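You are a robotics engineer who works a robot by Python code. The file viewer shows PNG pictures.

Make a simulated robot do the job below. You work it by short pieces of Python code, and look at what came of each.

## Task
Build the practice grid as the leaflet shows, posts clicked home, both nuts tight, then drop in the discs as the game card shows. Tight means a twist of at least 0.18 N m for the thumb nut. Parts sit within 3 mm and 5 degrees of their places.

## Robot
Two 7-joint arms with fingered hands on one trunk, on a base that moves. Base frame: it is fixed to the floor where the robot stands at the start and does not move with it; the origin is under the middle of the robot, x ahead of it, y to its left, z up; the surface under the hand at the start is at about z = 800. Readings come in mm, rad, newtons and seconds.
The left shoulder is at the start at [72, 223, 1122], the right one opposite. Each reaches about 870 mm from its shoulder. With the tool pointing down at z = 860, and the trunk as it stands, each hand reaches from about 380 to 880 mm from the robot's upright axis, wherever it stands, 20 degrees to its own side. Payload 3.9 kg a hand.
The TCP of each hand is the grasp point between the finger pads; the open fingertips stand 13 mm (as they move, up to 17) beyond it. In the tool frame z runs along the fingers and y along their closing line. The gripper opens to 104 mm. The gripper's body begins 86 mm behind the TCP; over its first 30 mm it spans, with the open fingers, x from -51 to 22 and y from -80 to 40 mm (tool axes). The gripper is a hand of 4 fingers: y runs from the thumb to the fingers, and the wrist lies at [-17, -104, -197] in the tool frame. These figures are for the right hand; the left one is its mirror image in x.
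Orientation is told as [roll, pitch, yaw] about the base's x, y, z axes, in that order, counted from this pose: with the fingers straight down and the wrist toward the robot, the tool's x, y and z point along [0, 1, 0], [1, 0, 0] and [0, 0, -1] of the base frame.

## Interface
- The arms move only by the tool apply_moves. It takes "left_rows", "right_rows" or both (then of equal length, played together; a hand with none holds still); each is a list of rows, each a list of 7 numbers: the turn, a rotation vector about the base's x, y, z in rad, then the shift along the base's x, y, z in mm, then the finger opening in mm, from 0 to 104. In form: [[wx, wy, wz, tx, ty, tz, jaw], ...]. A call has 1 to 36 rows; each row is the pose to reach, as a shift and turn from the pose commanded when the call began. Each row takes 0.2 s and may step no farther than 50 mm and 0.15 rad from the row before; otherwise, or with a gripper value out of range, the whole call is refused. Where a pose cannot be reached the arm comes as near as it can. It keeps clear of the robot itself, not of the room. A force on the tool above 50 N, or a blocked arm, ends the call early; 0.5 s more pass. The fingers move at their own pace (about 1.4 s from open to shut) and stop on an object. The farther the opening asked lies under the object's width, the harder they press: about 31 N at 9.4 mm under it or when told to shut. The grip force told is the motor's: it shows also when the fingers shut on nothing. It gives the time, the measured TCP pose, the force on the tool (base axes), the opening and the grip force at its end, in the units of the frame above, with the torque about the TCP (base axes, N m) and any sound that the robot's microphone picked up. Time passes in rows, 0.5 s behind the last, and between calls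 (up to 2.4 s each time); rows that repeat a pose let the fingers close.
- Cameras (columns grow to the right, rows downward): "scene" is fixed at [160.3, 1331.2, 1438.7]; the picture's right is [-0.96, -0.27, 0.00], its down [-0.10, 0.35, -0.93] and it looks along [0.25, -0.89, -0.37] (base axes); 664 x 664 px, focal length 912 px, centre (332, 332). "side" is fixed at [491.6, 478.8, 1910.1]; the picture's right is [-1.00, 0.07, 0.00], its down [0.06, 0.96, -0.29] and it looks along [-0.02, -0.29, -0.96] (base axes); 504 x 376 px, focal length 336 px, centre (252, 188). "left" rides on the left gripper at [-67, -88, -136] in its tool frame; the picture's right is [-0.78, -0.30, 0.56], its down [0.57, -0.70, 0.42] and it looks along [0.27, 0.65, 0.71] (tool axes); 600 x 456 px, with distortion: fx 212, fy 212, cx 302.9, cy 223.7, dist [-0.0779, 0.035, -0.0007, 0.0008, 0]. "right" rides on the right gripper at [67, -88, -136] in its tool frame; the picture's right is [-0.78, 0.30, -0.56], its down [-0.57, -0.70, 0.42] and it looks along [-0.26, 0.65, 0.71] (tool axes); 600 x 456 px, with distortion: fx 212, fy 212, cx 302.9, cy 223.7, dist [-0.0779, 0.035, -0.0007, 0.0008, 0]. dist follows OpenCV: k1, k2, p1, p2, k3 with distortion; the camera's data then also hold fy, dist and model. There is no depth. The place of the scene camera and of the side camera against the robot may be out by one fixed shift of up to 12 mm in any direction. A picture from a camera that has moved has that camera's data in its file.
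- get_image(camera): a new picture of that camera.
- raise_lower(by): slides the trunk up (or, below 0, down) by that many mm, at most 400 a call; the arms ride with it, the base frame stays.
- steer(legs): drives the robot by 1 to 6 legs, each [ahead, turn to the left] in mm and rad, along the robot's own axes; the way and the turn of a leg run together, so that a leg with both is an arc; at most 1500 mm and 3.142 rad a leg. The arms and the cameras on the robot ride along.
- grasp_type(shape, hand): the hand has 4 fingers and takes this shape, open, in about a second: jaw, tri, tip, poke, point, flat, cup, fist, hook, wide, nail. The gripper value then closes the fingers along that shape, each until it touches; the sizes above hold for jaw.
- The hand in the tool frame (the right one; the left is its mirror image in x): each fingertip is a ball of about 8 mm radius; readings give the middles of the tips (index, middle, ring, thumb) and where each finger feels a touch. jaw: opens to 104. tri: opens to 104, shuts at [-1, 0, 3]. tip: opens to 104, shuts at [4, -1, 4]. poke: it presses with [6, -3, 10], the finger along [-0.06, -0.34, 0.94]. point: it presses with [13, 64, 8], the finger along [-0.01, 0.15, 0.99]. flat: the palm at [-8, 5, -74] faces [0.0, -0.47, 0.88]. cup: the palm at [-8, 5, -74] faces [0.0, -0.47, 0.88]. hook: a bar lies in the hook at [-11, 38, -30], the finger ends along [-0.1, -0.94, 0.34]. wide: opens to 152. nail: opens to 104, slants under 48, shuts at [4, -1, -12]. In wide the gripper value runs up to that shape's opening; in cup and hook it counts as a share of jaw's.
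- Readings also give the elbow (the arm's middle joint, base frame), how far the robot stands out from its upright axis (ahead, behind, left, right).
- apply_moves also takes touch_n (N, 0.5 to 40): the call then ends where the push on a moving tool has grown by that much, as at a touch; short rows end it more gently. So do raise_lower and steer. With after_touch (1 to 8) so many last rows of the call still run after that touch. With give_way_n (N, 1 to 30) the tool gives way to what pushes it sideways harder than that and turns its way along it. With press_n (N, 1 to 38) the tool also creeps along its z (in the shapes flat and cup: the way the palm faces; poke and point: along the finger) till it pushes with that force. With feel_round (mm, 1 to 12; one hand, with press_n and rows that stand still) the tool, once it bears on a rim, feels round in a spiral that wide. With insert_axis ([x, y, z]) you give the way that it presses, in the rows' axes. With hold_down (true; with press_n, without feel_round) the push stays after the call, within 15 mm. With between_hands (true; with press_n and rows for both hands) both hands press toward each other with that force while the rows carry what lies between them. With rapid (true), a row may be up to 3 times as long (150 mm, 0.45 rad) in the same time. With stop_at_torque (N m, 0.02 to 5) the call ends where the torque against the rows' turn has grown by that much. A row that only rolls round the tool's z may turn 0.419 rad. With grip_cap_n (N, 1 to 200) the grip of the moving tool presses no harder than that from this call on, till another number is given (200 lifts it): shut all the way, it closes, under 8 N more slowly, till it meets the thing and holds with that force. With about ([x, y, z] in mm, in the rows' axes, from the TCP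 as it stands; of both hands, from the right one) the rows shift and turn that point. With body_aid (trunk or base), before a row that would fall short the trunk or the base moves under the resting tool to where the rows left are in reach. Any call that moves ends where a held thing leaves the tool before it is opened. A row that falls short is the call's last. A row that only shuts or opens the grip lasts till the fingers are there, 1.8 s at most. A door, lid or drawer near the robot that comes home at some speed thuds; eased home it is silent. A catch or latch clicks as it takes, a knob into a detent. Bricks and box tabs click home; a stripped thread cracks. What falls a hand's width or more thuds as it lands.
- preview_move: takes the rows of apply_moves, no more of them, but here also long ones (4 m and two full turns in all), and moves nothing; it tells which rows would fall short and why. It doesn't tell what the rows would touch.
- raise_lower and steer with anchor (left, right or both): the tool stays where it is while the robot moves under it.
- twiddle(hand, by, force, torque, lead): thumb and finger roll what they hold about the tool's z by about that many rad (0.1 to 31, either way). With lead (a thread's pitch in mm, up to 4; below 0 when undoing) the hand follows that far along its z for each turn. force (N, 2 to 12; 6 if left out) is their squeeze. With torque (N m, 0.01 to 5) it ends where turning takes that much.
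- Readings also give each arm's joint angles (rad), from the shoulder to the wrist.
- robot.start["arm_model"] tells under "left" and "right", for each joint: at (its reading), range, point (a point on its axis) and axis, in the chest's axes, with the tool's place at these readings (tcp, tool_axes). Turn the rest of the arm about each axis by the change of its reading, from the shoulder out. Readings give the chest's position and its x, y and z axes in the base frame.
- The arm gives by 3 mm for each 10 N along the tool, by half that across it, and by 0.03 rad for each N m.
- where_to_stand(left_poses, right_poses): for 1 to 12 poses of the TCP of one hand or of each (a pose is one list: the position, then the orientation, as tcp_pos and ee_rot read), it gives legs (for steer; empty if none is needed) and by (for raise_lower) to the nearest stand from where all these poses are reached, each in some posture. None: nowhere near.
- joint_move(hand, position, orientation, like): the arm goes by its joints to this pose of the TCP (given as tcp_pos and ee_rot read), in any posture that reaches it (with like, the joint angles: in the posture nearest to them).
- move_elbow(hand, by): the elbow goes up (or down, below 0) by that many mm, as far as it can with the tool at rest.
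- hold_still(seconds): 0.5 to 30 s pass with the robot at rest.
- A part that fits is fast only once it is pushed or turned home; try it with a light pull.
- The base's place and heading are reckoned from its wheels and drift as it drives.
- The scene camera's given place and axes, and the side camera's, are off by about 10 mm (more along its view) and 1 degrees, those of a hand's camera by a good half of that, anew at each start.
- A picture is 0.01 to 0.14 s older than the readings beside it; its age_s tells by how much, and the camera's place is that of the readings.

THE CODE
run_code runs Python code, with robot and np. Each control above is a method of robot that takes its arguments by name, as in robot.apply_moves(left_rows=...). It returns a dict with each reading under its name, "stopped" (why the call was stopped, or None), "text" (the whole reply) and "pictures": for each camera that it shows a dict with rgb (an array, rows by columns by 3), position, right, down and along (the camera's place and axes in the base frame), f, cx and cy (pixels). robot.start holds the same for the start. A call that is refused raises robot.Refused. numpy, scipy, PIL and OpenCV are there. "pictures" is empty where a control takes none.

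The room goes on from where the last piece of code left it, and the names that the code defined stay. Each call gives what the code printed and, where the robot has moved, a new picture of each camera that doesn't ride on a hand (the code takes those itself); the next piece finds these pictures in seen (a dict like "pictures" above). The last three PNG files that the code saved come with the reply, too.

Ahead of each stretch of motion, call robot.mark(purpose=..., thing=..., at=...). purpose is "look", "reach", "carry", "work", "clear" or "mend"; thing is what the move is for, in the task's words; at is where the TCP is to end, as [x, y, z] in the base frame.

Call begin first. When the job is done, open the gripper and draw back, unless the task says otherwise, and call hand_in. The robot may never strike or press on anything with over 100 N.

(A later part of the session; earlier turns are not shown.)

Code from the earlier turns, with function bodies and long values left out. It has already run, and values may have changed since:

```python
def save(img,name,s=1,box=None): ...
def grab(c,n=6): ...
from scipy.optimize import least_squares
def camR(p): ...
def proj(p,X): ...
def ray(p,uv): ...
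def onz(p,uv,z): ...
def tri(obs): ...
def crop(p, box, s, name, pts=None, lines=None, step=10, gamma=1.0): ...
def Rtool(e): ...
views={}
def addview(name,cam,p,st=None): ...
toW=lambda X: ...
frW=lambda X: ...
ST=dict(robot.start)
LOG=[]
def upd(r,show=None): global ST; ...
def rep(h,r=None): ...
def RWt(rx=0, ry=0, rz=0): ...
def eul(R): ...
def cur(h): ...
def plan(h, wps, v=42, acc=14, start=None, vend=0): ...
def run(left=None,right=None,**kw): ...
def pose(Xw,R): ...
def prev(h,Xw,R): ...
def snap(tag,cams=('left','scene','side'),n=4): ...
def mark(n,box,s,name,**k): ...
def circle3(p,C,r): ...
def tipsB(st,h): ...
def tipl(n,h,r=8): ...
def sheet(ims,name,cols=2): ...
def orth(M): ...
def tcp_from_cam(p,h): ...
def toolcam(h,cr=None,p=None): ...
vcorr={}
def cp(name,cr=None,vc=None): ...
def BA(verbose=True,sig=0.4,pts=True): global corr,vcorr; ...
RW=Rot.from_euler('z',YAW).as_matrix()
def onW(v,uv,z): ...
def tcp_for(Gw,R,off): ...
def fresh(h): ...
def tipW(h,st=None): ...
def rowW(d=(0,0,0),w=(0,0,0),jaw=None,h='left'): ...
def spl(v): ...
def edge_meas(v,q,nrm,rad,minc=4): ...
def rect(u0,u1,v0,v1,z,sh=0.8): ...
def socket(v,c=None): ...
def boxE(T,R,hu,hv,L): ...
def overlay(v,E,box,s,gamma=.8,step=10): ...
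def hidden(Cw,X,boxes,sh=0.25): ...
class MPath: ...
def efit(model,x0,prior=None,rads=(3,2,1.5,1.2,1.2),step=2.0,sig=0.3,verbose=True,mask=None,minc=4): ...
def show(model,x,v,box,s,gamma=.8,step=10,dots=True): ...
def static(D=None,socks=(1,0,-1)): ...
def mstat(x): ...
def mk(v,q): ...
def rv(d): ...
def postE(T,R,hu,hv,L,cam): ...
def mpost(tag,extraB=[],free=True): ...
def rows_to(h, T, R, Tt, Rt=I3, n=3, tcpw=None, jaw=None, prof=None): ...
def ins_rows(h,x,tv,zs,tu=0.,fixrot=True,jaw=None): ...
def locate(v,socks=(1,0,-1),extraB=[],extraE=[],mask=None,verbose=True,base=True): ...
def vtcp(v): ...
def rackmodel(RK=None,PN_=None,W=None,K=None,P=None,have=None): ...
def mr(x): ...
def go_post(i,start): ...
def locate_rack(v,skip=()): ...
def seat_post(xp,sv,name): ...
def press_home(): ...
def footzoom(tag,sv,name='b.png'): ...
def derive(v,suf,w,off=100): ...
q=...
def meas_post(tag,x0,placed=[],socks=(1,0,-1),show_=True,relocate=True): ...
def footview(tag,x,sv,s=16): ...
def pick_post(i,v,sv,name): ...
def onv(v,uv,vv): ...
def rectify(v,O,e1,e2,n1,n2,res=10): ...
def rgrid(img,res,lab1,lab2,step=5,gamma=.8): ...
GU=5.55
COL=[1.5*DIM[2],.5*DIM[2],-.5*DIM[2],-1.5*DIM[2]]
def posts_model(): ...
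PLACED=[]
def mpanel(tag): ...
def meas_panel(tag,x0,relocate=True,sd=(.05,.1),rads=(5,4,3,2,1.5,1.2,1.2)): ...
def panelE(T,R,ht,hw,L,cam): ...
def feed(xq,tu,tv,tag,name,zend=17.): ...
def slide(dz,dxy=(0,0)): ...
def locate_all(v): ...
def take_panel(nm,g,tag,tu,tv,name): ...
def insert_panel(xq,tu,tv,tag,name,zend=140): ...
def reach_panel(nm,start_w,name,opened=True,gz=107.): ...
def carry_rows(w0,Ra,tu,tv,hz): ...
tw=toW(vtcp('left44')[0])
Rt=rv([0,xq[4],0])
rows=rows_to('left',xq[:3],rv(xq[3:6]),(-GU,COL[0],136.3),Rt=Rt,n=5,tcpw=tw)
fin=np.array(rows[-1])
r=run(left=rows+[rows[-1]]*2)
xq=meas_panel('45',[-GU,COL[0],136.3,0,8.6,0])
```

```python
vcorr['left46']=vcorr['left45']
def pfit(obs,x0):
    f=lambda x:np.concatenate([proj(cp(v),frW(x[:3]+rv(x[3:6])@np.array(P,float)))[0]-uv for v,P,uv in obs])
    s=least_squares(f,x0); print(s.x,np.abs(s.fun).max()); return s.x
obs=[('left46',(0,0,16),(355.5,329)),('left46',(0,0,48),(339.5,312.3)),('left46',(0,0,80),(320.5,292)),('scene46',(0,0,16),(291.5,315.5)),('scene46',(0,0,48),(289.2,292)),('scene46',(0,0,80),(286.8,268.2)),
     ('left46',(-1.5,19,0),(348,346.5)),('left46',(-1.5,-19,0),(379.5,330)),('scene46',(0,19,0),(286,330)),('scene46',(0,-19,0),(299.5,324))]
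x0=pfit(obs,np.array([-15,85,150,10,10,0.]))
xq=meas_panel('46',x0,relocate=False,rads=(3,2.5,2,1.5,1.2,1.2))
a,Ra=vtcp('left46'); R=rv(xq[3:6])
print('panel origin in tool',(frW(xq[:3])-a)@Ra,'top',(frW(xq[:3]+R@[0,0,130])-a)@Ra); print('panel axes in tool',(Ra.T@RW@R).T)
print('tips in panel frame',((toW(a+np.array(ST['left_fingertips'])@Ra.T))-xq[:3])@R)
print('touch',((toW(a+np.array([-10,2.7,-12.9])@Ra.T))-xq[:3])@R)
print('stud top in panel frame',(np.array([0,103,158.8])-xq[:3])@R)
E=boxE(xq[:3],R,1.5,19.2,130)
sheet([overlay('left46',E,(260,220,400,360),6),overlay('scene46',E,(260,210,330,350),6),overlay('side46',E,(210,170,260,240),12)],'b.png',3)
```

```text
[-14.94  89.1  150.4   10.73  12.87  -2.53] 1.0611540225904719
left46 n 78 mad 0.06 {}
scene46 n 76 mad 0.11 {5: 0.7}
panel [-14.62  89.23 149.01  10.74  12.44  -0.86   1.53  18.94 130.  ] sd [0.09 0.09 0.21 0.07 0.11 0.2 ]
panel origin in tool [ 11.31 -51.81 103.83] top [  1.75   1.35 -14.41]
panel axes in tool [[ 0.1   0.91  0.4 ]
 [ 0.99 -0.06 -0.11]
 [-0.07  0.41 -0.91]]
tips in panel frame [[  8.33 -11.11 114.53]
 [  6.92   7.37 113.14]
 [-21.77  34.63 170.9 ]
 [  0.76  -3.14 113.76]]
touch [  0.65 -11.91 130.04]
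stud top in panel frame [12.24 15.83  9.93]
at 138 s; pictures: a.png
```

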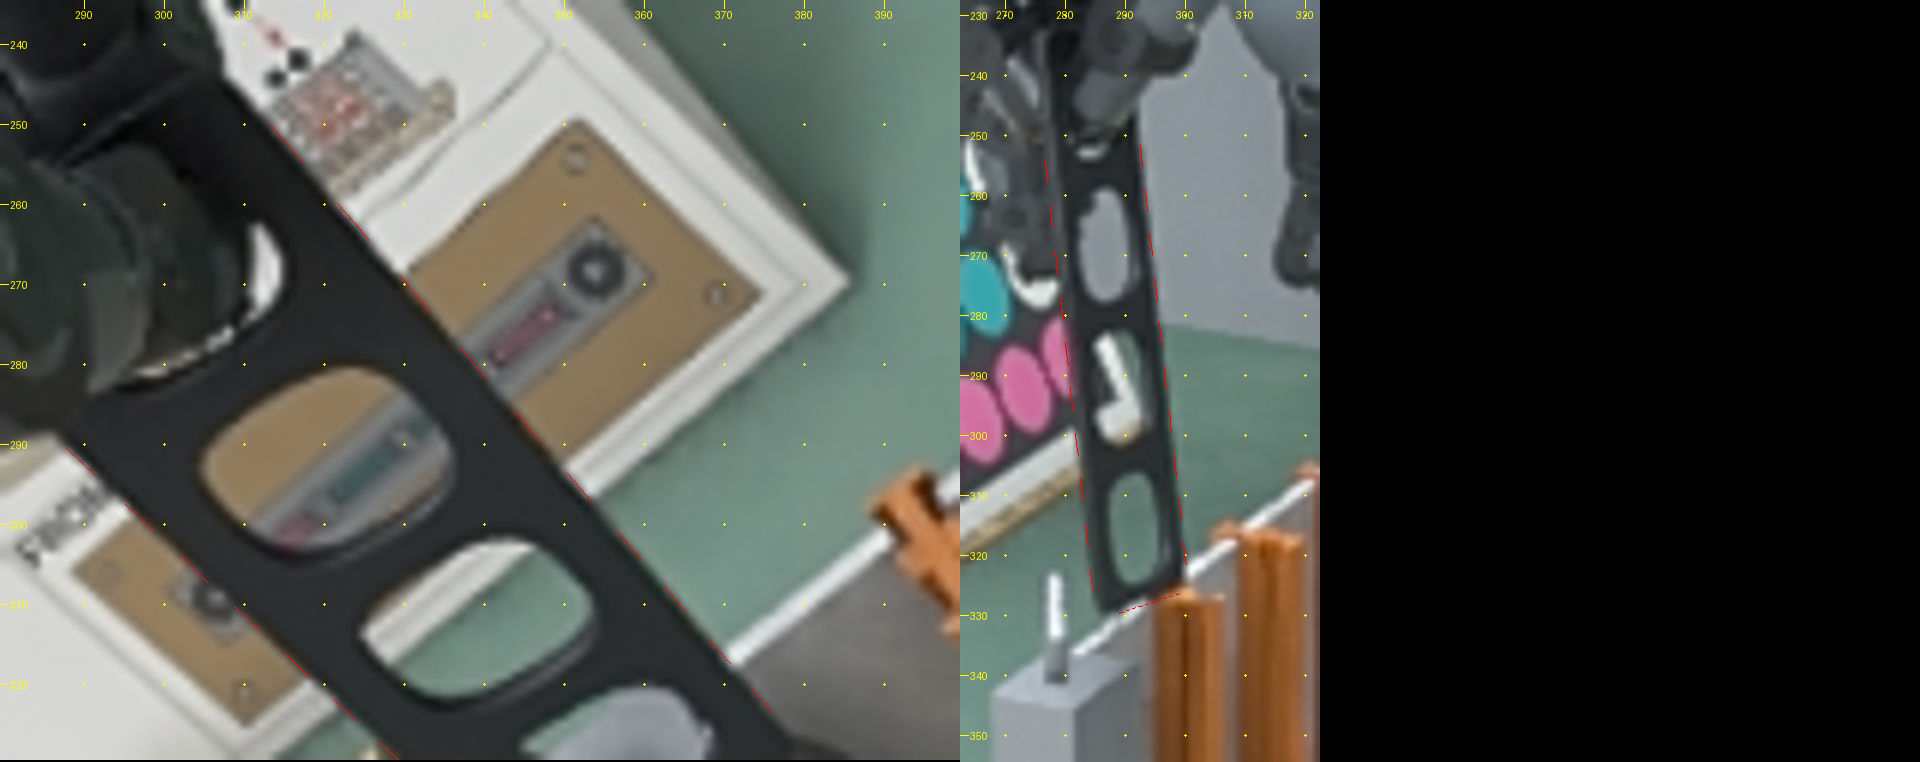

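```python
r=upd(robot.hold_still(seconds=1.0),'left')
snap('47',('left','scene','side'))
sheet([crop(cp('left47'),(240,200,440,380),4,None,gamma=.6), crop(cp('scene47'),(245,190,335,350),5,None,gamma=.6)],'a.png')
```

```text
t 139.2 stopped: None | left W [ 15.2  64.2 258.8] rot [  5.27 -10.54  -7.89] F [ 1.   0.3 -0.7] T [-0.04 -0.03  0.02] open 0.0 grip 14.8
   tips [[-7.3, 3.3, 4.2], [11.0, 0.3, 2.9], [30.9, -3.9, -64.1], [-0.1, -4.4, 1.0]] {'left_mean force': [0.0, -0.19, -0.24], 'left_touch': [[-10.0, 2.7, -12.7], None, None, None], 'right_mean force': [0.01, 0.04, -0.44]}
at 139 s; pictures: scene, side, a.png
```

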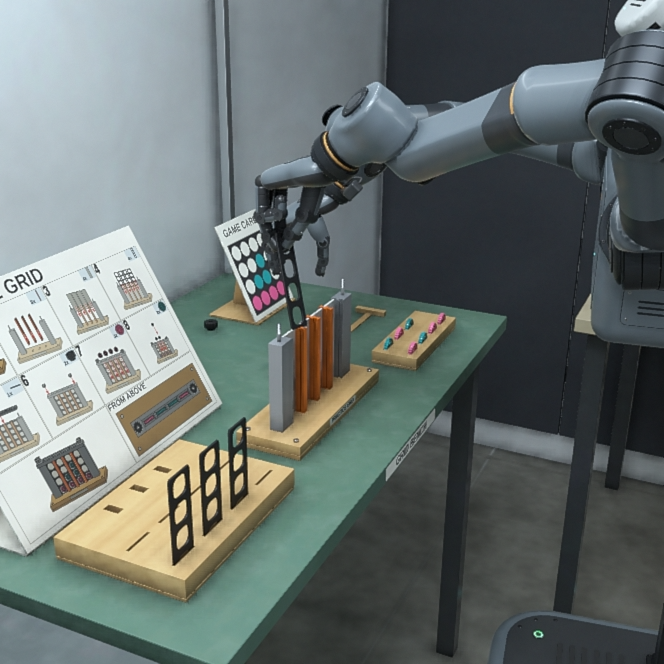

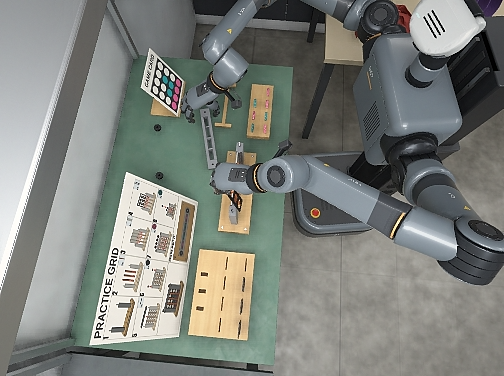

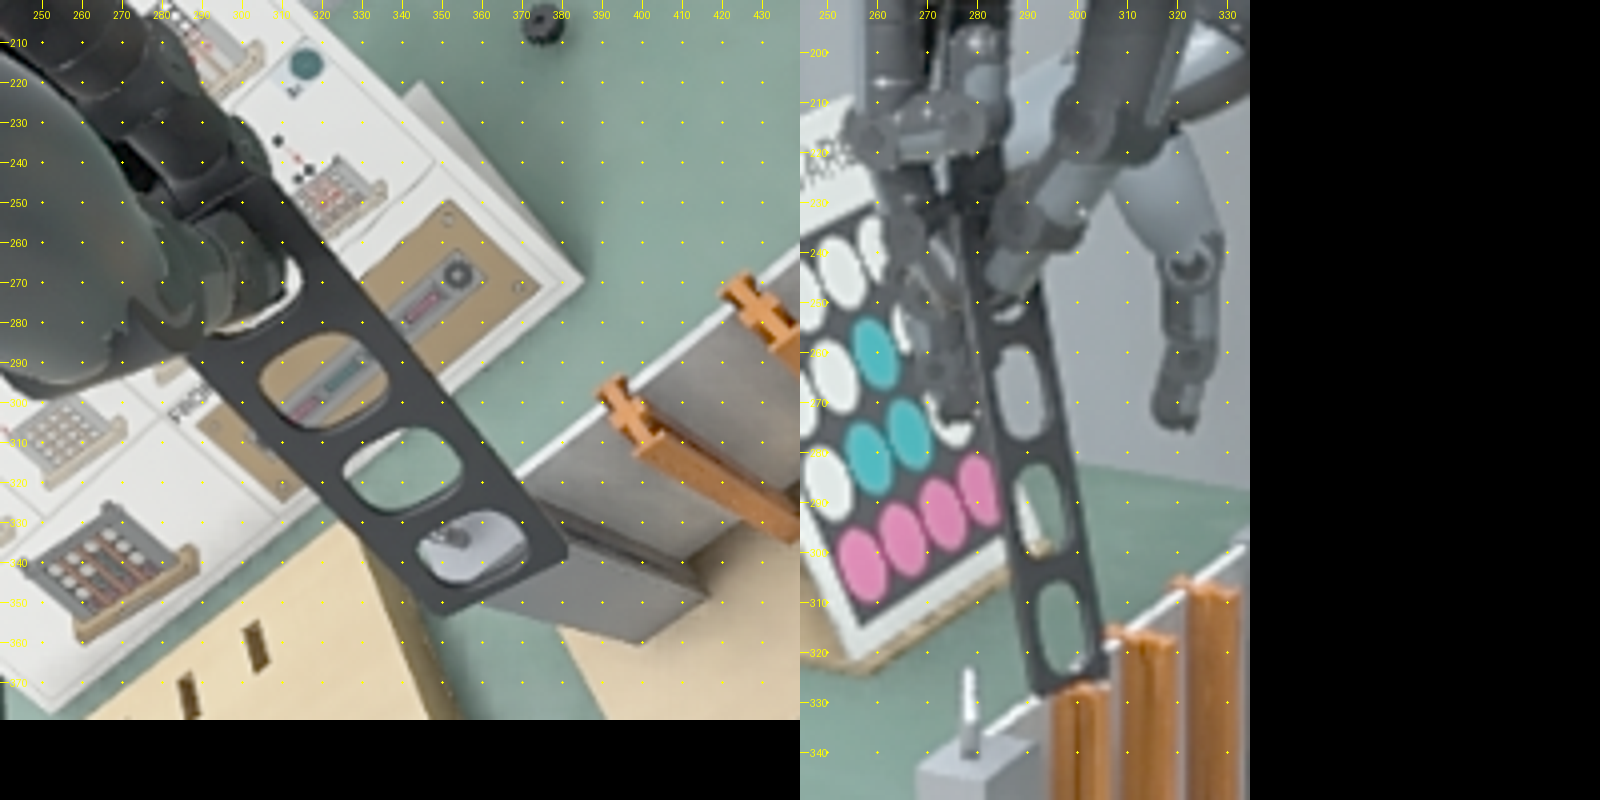

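```python
import inspect
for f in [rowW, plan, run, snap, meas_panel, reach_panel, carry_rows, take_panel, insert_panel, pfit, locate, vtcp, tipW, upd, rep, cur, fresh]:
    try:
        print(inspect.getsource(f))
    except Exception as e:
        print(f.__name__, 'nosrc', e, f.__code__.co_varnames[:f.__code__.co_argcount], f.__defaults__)
```

```text
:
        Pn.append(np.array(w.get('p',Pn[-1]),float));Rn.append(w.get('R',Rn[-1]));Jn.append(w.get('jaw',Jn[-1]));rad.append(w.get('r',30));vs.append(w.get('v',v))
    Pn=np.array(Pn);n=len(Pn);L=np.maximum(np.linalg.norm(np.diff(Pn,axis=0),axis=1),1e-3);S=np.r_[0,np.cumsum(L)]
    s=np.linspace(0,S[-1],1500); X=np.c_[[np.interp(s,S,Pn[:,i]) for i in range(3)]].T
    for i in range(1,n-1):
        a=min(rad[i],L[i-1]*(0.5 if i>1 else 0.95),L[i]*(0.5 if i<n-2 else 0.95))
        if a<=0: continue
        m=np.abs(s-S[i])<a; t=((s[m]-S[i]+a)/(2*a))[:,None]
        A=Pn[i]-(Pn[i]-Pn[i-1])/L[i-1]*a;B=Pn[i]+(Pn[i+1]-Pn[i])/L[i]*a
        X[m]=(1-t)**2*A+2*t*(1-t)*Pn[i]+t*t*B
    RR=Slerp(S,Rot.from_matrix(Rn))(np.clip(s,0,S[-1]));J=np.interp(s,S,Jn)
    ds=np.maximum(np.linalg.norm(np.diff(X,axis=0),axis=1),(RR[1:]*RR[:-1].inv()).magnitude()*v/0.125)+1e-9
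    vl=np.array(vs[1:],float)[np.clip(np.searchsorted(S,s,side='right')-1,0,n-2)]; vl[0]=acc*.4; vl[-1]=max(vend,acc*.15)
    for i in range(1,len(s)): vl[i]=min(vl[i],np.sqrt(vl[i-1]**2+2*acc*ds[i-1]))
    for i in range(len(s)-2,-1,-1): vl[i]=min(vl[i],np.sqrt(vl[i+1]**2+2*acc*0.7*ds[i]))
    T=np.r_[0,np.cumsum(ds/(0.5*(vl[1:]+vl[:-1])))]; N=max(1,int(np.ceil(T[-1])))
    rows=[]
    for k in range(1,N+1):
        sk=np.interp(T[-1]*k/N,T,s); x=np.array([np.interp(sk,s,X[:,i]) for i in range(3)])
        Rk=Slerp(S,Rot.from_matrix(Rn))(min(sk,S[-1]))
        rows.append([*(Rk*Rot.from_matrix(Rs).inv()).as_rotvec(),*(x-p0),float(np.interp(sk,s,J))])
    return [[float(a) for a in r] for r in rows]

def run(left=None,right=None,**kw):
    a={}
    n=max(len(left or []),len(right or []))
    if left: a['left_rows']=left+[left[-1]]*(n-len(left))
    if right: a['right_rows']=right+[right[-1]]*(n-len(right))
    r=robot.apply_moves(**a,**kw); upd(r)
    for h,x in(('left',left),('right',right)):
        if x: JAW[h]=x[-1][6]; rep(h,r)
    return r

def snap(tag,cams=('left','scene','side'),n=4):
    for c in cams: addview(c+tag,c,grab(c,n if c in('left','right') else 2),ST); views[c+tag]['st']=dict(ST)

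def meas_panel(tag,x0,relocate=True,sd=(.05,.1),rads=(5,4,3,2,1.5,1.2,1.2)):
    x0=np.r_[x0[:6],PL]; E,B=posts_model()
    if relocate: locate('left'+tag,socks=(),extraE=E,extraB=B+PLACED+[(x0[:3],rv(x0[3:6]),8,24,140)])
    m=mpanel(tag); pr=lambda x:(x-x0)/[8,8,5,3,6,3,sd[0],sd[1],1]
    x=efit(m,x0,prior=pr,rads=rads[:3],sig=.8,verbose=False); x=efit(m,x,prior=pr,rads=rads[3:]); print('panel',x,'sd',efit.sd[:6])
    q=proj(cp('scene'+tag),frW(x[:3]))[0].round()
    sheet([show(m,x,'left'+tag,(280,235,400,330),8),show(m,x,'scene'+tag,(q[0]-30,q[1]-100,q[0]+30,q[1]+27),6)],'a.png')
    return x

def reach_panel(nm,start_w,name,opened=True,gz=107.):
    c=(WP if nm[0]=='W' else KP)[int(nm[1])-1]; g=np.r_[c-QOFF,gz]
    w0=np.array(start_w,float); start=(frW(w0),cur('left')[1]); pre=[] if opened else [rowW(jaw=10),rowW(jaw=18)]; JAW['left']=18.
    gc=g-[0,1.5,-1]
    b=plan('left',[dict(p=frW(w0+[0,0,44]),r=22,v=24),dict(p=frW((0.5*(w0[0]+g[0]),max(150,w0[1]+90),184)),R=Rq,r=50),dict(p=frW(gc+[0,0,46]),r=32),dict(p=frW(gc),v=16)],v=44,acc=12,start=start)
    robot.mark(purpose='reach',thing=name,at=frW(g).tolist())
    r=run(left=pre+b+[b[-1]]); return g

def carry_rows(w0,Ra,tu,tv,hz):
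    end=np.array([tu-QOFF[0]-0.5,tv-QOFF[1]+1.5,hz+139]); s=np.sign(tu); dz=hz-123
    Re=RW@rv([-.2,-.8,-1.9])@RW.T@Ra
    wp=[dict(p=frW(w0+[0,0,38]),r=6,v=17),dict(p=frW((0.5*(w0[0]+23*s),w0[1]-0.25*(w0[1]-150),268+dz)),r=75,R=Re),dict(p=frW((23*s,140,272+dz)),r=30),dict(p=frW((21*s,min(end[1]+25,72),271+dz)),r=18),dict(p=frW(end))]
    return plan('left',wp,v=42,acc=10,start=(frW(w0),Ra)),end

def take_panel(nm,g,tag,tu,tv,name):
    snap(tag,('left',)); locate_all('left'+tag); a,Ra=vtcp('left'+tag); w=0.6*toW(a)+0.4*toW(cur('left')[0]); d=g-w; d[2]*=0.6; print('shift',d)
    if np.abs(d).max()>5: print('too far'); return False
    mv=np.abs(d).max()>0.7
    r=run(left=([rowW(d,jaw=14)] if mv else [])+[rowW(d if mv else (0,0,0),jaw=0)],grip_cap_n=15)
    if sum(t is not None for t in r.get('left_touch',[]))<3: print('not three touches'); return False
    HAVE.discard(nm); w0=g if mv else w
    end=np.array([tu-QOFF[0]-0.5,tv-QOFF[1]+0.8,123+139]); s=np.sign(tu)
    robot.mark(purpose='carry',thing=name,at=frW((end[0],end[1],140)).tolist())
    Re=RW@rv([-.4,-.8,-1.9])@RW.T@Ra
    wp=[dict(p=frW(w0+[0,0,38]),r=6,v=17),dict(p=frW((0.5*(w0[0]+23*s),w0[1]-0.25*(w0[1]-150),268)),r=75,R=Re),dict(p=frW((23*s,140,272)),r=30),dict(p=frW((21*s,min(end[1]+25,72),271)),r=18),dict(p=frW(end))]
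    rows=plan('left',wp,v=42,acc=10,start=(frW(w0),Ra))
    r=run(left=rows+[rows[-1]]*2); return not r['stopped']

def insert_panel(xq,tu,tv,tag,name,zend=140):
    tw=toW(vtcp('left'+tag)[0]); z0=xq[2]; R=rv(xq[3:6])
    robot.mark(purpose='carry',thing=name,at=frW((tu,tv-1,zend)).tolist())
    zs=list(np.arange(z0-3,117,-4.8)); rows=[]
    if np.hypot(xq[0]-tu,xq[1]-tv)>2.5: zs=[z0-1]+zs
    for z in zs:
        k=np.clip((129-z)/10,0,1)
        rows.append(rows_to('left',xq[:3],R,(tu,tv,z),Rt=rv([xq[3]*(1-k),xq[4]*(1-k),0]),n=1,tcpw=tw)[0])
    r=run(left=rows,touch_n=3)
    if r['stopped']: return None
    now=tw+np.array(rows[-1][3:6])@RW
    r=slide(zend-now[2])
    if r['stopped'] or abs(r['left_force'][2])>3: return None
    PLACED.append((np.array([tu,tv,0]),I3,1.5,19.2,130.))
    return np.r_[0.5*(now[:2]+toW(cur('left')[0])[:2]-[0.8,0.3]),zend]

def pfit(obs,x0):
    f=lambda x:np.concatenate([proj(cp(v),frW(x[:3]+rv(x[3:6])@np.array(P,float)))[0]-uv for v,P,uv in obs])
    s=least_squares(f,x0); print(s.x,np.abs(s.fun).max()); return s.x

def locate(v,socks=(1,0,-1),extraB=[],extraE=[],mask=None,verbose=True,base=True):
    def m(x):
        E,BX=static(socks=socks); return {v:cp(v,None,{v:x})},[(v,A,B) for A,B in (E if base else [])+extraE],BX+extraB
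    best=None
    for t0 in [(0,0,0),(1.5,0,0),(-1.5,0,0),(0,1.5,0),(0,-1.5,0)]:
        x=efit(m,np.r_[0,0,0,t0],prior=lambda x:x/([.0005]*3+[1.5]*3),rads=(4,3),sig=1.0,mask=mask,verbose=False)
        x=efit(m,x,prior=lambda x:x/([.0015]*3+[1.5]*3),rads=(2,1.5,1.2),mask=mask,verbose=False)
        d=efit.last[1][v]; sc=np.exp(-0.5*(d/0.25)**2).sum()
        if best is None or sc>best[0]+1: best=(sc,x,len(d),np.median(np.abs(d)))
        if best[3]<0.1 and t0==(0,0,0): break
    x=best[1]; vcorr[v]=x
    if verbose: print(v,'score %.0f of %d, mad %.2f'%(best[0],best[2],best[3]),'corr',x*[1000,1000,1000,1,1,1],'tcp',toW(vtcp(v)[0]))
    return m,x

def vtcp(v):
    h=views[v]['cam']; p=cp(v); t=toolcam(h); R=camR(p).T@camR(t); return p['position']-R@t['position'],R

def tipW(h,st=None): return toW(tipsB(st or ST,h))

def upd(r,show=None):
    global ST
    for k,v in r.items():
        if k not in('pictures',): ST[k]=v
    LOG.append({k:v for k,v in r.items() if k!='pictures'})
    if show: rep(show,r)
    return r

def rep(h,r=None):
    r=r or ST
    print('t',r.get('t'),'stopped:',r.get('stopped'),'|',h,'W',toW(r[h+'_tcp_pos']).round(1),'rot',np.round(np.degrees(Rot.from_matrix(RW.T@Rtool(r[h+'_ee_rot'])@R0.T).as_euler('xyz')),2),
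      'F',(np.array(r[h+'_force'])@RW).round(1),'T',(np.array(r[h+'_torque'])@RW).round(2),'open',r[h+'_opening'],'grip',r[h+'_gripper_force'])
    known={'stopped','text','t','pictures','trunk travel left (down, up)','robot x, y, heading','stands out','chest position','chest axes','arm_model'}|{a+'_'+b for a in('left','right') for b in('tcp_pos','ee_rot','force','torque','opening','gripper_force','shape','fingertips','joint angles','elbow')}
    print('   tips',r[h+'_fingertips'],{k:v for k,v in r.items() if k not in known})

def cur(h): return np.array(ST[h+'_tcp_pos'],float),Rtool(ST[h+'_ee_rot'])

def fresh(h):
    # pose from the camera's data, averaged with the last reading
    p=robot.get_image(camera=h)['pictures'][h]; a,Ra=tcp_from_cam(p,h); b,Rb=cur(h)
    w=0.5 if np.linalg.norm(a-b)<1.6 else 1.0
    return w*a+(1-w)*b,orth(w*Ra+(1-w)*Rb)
at 139 s; pictures: none, as the robot has not moved
```

```python
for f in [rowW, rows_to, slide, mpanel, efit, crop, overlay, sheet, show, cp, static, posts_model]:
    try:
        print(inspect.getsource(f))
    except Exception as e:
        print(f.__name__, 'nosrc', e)
snap('48')
from PIL import Image
Image.fromarray(views['left48']['rgb'].astype(np.uint8)).resize((1200,912),Image.LANCZOS).save('b.png')
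q=proj(cp('scene48'),frW((0,70,200)))[0].round(); print(q)
Image.fromarray(views['scene48']['rgb'].astype(np.uint8)).crop((q[0]-90,q[1]-110,q[0]+90,q[1]+150)).resize((720,1040),Image.LANCZOS).save('c.png')
rep('left'); print(ST['left_joint angles'],ST['left_elbow'])
```

```text
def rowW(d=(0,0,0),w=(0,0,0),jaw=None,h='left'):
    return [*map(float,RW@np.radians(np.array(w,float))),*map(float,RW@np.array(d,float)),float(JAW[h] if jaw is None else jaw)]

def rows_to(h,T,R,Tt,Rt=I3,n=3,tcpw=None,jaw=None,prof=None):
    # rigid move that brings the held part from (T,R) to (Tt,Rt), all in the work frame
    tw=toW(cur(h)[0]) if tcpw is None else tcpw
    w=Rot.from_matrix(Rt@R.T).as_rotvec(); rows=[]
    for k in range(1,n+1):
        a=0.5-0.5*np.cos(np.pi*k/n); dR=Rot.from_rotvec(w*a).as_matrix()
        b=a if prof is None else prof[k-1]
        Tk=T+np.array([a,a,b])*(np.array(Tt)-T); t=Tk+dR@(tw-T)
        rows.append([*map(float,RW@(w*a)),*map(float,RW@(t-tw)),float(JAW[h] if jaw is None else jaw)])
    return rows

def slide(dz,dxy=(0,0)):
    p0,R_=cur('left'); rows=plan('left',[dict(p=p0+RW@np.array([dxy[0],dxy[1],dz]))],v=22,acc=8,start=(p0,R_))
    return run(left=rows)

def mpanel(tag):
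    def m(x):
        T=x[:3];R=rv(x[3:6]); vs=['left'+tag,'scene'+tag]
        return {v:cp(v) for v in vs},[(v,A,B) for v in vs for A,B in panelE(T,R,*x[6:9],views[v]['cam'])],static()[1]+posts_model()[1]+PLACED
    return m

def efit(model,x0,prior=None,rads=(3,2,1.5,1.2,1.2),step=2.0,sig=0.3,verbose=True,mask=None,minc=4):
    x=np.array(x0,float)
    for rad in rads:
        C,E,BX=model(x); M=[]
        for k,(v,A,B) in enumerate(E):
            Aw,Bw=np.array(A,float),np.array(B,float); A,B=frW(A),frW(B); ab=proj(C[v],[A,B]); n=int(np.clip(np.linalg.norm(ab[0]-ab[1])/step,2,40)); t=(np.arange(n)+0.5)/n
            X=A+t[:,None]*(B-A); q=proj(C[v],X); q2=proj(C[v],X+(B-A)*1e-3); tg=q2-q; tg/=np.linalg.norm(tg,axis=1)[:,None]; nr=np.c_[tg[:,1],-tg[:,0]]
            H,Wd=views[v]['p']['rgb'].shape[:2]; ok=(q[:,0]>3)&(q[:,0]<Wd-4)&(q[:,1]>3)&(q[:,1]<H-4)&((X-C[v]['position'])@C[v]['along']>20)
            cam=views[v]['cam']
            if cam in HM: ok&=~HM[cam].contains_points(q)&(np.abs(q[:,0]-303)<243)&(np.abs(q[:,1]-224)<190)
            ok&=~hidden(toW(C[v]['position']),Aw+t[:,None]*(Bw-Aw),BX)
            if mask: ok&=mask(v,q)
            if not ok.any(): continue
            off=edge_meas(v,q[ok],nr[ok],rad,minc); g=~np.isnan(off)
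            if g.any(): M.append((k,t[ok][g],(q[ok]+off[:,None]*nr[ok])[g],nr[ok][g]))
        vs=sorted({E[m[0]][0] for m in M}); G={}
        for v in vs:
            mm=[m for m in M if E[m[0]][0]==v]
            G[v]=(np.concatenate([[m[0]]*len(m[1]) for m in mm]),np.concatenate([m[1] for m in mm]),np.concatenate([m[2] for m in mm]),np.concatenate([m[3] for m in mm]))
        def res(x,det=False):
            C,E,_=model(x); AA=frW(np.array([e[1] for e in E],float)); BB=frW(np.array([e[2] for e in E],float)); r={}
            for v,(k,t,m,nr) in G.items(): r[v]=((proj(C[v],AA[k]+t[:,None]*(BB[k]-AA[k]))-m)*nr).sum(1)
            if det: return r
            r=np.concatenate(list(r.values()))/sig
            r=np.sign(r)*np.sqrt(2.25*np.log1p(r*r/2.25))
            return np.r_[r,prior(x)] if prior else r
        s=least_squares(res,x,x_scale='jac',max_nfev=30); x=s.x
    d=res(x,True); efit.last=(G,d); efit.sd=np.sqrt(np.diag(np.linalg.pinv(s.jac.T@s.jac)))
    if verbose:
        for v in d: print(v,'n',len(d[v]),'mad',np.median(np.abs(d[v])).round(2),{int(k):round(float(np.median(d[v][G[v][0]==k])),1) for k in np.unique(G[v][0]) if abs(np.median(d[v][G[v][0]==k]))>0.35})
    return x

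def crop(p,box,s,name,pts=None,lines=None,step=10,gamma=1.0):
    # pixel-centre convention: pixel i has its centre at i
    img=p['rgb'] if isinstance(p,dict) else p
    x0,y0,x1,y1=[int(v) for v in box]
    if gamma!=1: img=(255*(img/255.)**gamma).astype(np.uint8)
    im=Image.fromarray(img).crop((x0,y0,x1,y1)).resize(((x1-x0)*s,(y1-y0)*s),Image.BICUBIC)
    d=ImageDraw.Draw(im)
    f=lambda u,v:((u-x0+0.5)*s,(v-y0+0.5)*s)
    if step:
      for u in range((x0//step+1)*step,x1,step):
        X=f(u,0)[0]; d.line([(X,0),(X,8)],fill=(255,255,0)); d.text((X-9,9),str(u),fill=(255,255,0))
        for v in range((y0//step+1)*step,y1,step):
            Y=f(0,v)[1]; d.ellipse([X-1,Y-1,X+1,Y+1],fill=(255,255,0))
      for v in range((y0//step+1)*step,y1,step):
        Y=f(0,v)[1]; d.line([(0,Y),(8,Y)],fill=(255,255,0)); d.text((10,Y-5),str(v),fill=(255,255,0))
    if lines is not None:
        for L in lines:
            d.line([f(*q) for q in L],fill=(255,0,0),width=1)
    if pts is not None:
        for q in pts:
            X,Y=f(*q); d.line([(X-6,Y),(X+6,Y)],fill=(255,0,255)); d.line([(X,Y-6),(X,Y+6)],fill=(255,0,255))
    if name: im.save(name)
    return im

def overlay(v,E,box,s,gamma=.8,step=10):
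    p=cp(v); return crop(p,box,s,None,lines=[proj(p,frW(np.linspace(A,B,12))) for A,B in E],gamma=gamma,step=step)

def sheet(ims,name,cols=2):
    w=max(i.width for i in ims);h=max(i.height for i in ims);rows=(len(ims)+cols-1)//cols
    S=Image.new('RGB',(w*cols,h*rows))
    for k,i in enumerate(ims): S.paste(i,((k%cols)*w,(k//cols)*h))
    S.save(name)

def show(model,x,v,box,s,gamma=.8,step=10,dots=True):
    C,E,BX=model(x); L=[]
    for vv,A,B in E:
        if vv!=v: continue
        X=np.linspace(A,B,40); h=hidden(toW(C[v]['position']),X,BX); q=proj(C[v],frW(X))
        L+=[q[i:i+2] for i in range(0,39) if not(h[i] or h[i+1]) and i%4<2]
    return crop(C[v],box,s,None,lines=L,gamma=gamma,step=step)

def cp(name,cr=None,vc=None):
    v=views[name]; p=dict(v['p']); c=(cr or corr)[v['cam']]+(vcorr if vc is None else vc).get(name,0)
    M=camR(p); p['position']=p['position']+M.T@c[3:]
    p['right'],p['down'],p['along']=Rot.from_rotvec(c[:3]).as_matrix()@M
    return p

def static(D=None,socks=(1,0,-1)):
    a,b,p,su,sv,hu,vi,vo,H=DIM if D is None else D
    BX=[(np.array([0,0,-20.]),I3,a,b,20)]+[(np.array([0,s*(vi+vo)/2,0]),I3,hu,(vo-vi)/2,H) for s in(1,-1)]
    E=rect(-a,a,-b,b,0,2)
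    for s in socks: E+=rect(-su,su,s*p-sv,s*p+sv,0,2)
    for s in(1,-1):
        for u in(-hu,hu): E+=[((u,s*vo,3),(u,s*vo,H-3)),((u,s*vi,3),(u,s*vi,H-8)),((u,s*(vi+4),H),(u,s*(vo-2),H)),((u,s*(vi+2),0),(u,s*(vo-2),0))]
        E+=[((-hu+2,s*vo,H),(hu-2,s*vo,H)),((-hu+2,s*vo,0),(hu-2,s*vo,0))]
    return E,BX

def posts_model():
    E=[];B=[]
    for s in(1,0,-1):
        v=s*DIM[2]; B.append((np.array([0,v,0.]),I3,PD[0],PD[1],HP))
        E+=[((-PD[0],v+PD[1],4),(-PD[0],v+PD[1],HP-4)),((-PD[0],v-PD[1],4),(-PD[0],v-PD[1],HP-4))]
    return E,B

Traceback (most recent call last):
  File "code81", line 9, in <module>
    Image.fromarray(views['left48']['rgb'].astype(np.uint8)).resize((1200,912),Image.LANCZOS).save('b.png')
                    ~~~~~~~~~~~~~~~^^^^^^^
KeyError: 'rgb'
at 139 s; pictures: none, as the robot has not moved
```

```python
crop(cp('left48'),(0,0,600,456),2,'b.png',step=0,gamma=.8)
q=proj(cp('scene48'),frW((0,70,200)))[0].round(); print(q)
crop(cp('scene48'),(q[0]-90,q[1]-110,q[0]+90,q[1]+150),4,'c.png',gamma=.8,step=20)
q=proj(cp('side48'),frW((0,70,200)))[0].round(); print(q)
crop(cp('side48'),(q[0]-70,q[1]-70,q[0]+90,q[1]+70),6,'a.png',gamma=.8,step=20)
rep('left'); print(ST['left_joint angles'],ST['left_elbow'])
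```

```text
[290. 287.]
[232. 194.]
t 139.2 stopped: None | left W [ 15.2  64.2 258.8] rot [  5.27 -10.54  -7.89] F [ 1.   0.3 -0.7] T [-0.04 -0.03  0.02] open 0.0 grip 14.8
   tips [[-7.3, 3.3, 4.2], [11.0, 0.3, 2.9], [30.9, -3.9, -64.1], [-0.1, -4.4, 1.0]] {"left joints allow a turn about the tool's z of": [1.745, -1.396], "right joints allow a turn about the tool's z of": [2.443, -0.524], 'left_touch': [[-10.0, 2.7, -12.7], None, None, None], 'heard': 'snap', 'stopped in row 6 (left hand)': "the force on the tool changed by as much as was asked; the commanded pose now lies on the row's line, as far along as the tool got", 'stopped in row 5 (left hand)': "the force on the tool changed by as much as was asked; the commanded pose now lies on the row's line, as far along as the tool got", 'left_mean force': [0.0, -0.19, -0.24], 'right_mean force': [0.01, 0.04, -0.44], 'stopped in row 3 (left hand)': "the force on the tool changed by as much as was asked; the commanded pose now lies on the row's line, as far along as the tool got"}
[-0.129, 2.318, 0.342, 2.316, 1.466, -0.588, 0.962] [115.2, 428.8, 1322.7]
at 139 s; pictures: b.png, c.png, a.png
```

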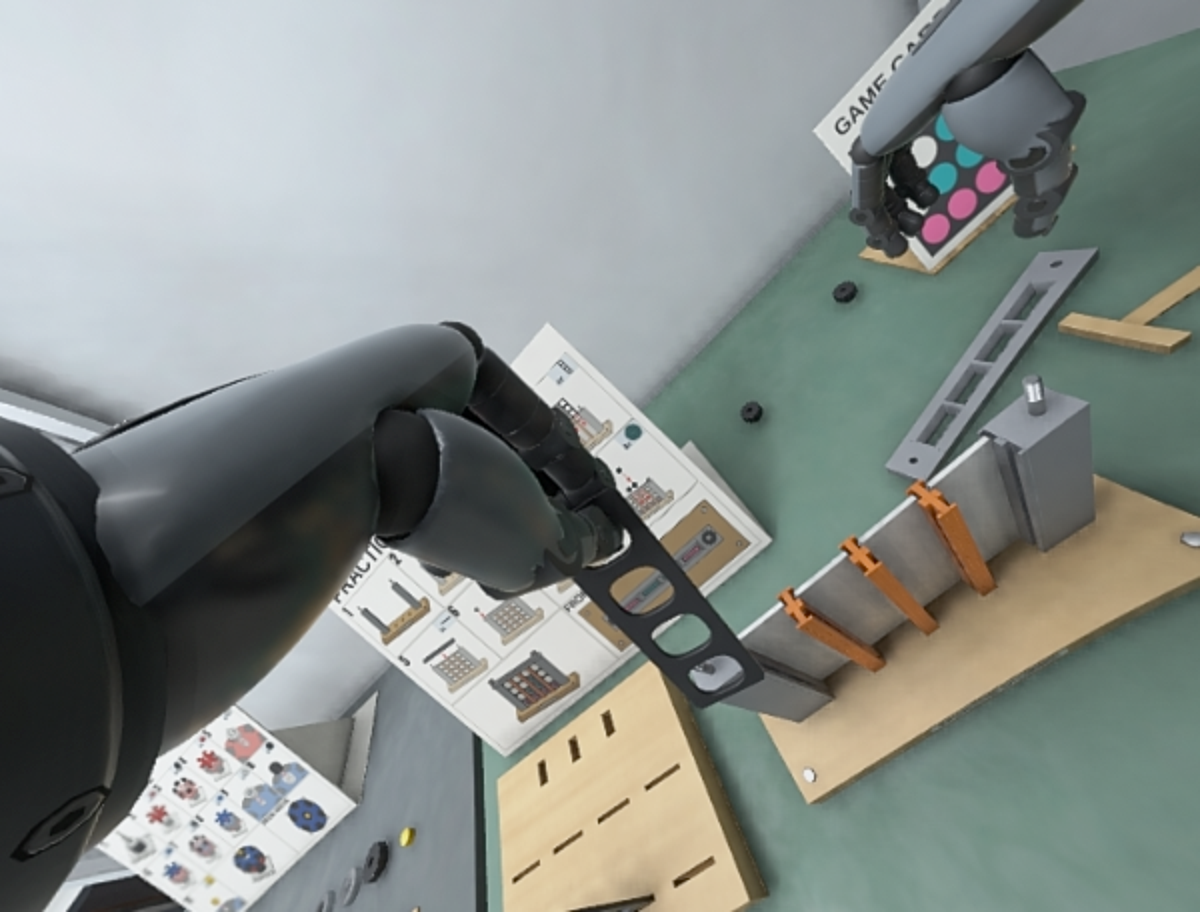

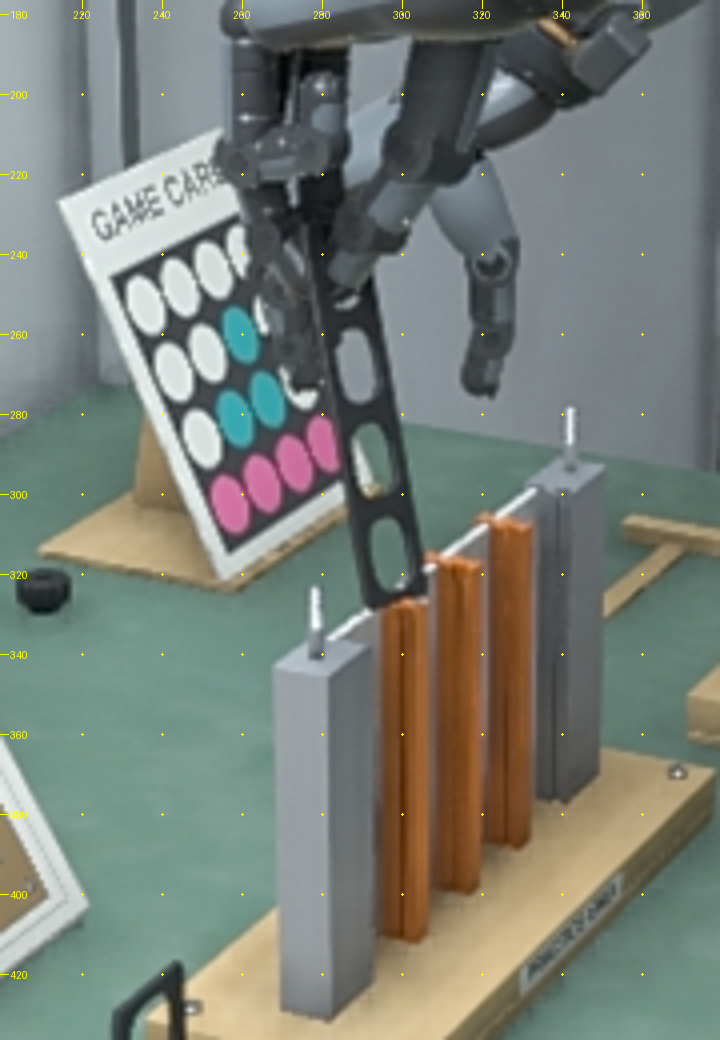

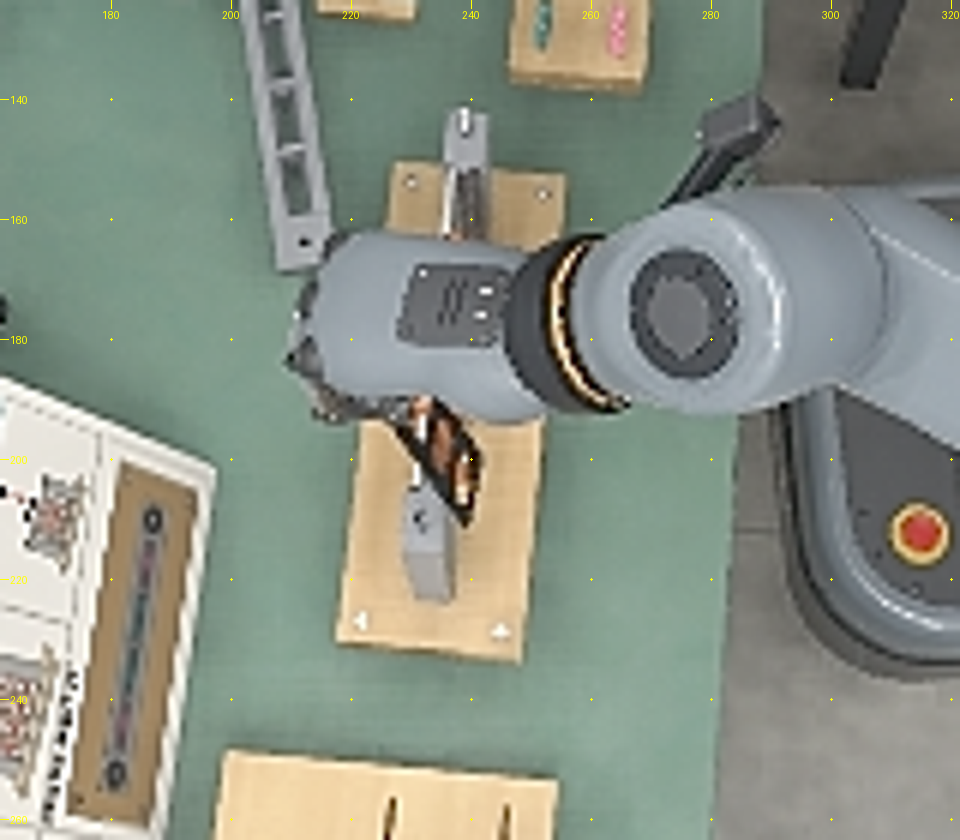

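```python
sheet([crop(cp('left48'),(280,230,400,365),7,None,gamma=.6),crop(cp('scene48'),(265,220,315,335),8,None,gamma=.6)],'b.png')
E,B=posts_model()
locate('left48',socks=(),extraE=E,extraB=B+PLACED+[(np.array([-22,89,149.]),rv([10.7,16,-1]),8,24,140)])
```

```text
left48 score 239 of 299, mad 0.12 corr [-0.21  0.13  2.55  0.81 -0.58 -1.36] tcp [ 14.33  64.4  259.18]
at 139 s; pictures: b.png
```

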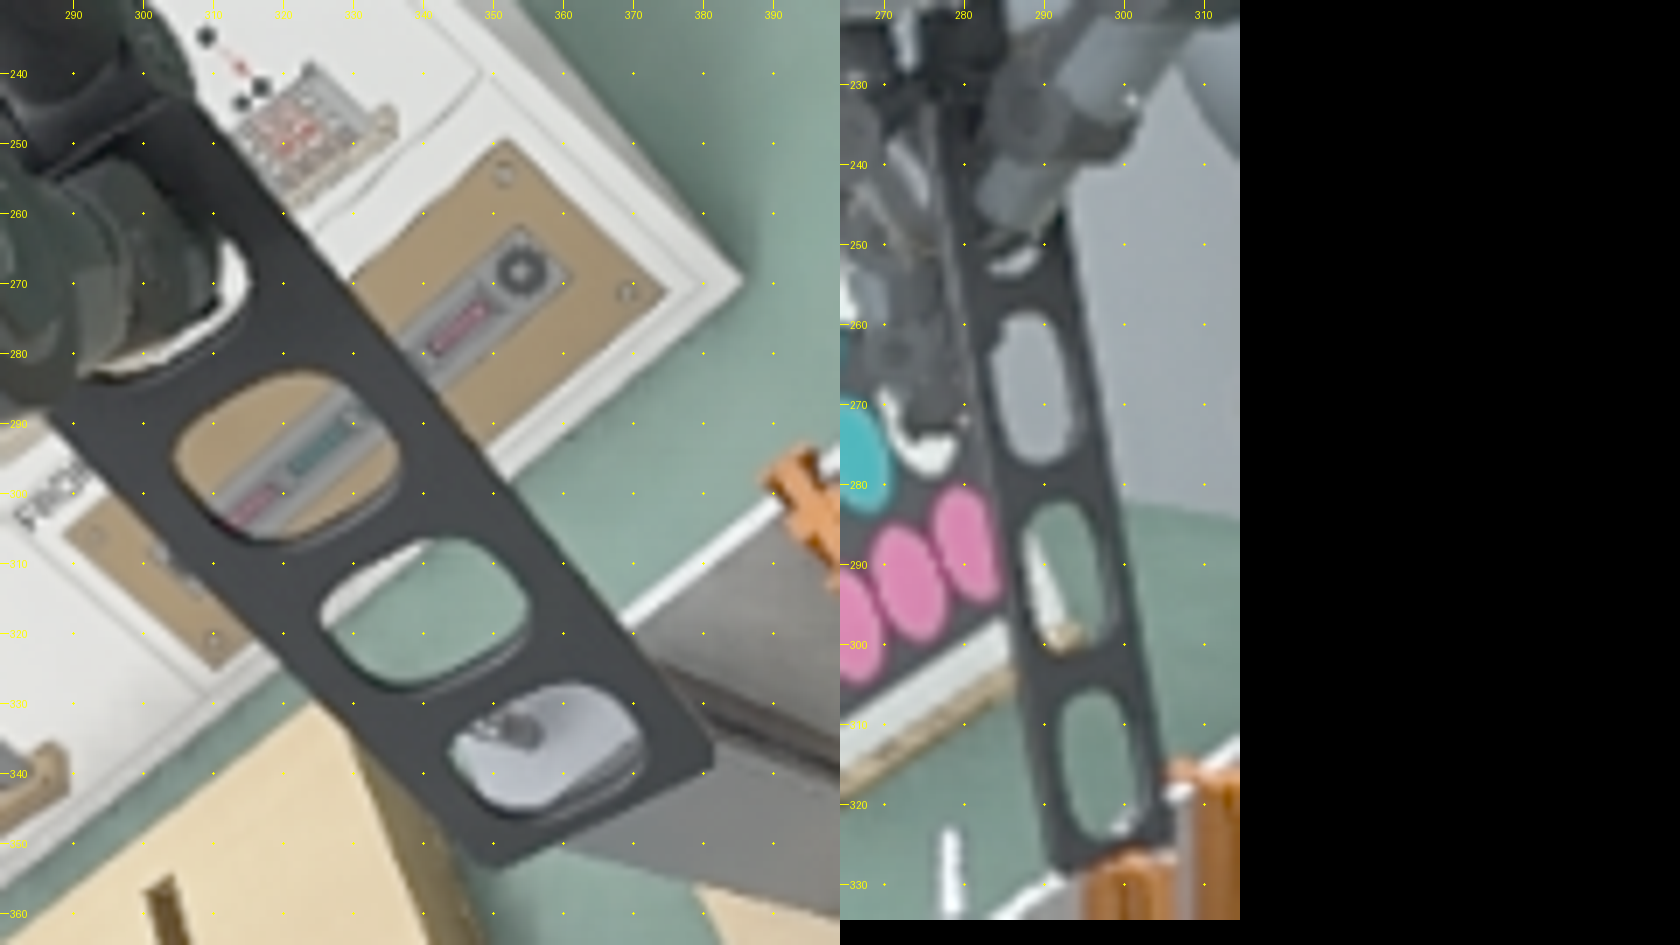

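```python
obs=[('left48',(-1.5,19,0),(350.5,353.5)),('left48',(-1.5,-19,0),(381.8,339)),
('left48',(0,0,16),(357.7,336.3)),('left48',(0,0,48),(340.2,317)),('left48',(0,0,80),(320.5,294.5)),
('scene48',(-1.5,19,0),(292.5,329)),('scene48',(-1.5,-19,0),(306.6,324.7)),('scene48',(0,0,16),(296.8,314.8)),('scene48',(0,0,48),(292.8,291.5)),('scene48',(0,0,80),(288.7,268))]
x48=pfit(obs,[-22,89,149,10,16,0])
x48=meas_panel('48',x48,relocate=False,rads=(3,2,1.5,1.2,1.2))
T=x48[:3];R=rv(x48[3:6]); off=toW(vtcp('left48')[0])-toW(cur('left')[0])
print('tips in panel coords'); print(((tipW('left')+off-T)@R).round(1)); print(tipW('left')+off)
for l in LOG[-8:]: print(l['t'],l['left_opening'],l['left_gripper_force'],l['left_fingertips'],l.get('left_touch'))
```

```text
[-23.79  89.76 152.98  10.63  17.47  -4.6 ] 1.4484602631970347
left48 n 79 mad 0.1 {}
scene48 n 77 mad 0.11 {}
panel [-23.94  89.99 152.28  10.98  17.1   -2.71   1.5   18.89 130.  ] sd [0.08 0.09 0.17 0.08 0.1  0.19]
tips in panel coords
[[  9.7 -10.7 114.7]
 [  7.7   7.7 113. ]
 [-26.3  34.2 168.2]
 [  1.9  -3.  113.3]]
[[ 17.48  57.01 255.01]
 [ 16.51  75.42 257.39]
 [  1.87  91.24 324.01]
 [ 10.23  64.96 257.39]]
124.2 0.2 14.9 [[-7.4, 6.8, 4.6], [10.8, 5.1, 4.3], [30.1, -3.8, -65.3], [0.7, -8.1, 1.8]] [[-8.3, 2.0, 3.0], [11.0, 0.1, 2.7], None, [0.3, -3.0, 3.0]]
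129.4 17.8 0.0 [[-8.6, 17.1, 3.7], [10.4, 17.4, 5.0], [29.8, -7.5, -53.3], [0.0, -17.2, 3.4]] None
130.9 0.0 14.7 [[-7.7, 6.2, 3.6], [11.0, 4.0, 3.3], [30.7, -6.4, -58.1], [-0.7, -8.3, 2.1]] [[-7.8, 0.9, 1.5], [11.8, -0.8, 2.6], None, [1.2, -3.8, 1.3]]
134.1 0.0 14.6 [[-7.1, 4.6, 4.0], [11.2, 4.4, 3.7], [29.7, -4.5, -63.3], [-0.7, -8.3, 2.1]] [[-8.1, 0.8, 1.0], [11.6, -0.7, 1.9], None, [1.0, -2.5, 0.6]]
135.3 0.0 15.4 [[-7.1, 4.6, 4.0], [11.2, 4.4, 3.7], [29.7, -4.5, -63.3], [-0.7, -8.3, 2.1]] [[-7.8, 0.4, 0.8], [11.8, -0.9, 2.3], None, [0.9, -3.5, 0.2]]
136.5 0.0 15.3 [[-7.2, 4.1, 3.5], [11.2, 3.3, 3.9], [30.9, -3.9, -64.1], [0.2, -7.3, 2.3]] [[-7.7, 0.9, -2.3], [12.2, -1.9, 2.2], None, [-0.3, -1.7, -0.8]]
138.2 0.0 15.4 [[-7.3, 3.3, 4.2], [11.0, 0.3, 2.9], [30.9, -3.9, -64.1], [-0.1, -4.4, 1.0]] [[-10.0, 2.7, -12.9], None, None, None]
139.2 0.0 14.8 [[-7.3, 3.3, 4.2], [11.0, 0.3, 2.9], [30.9, -3.9, -64.1], [-0.1, -4.4, 1.0]] [[-10.0, 2.7, -12.7], None, None, None]
at 139 s; pictures: a.png
```

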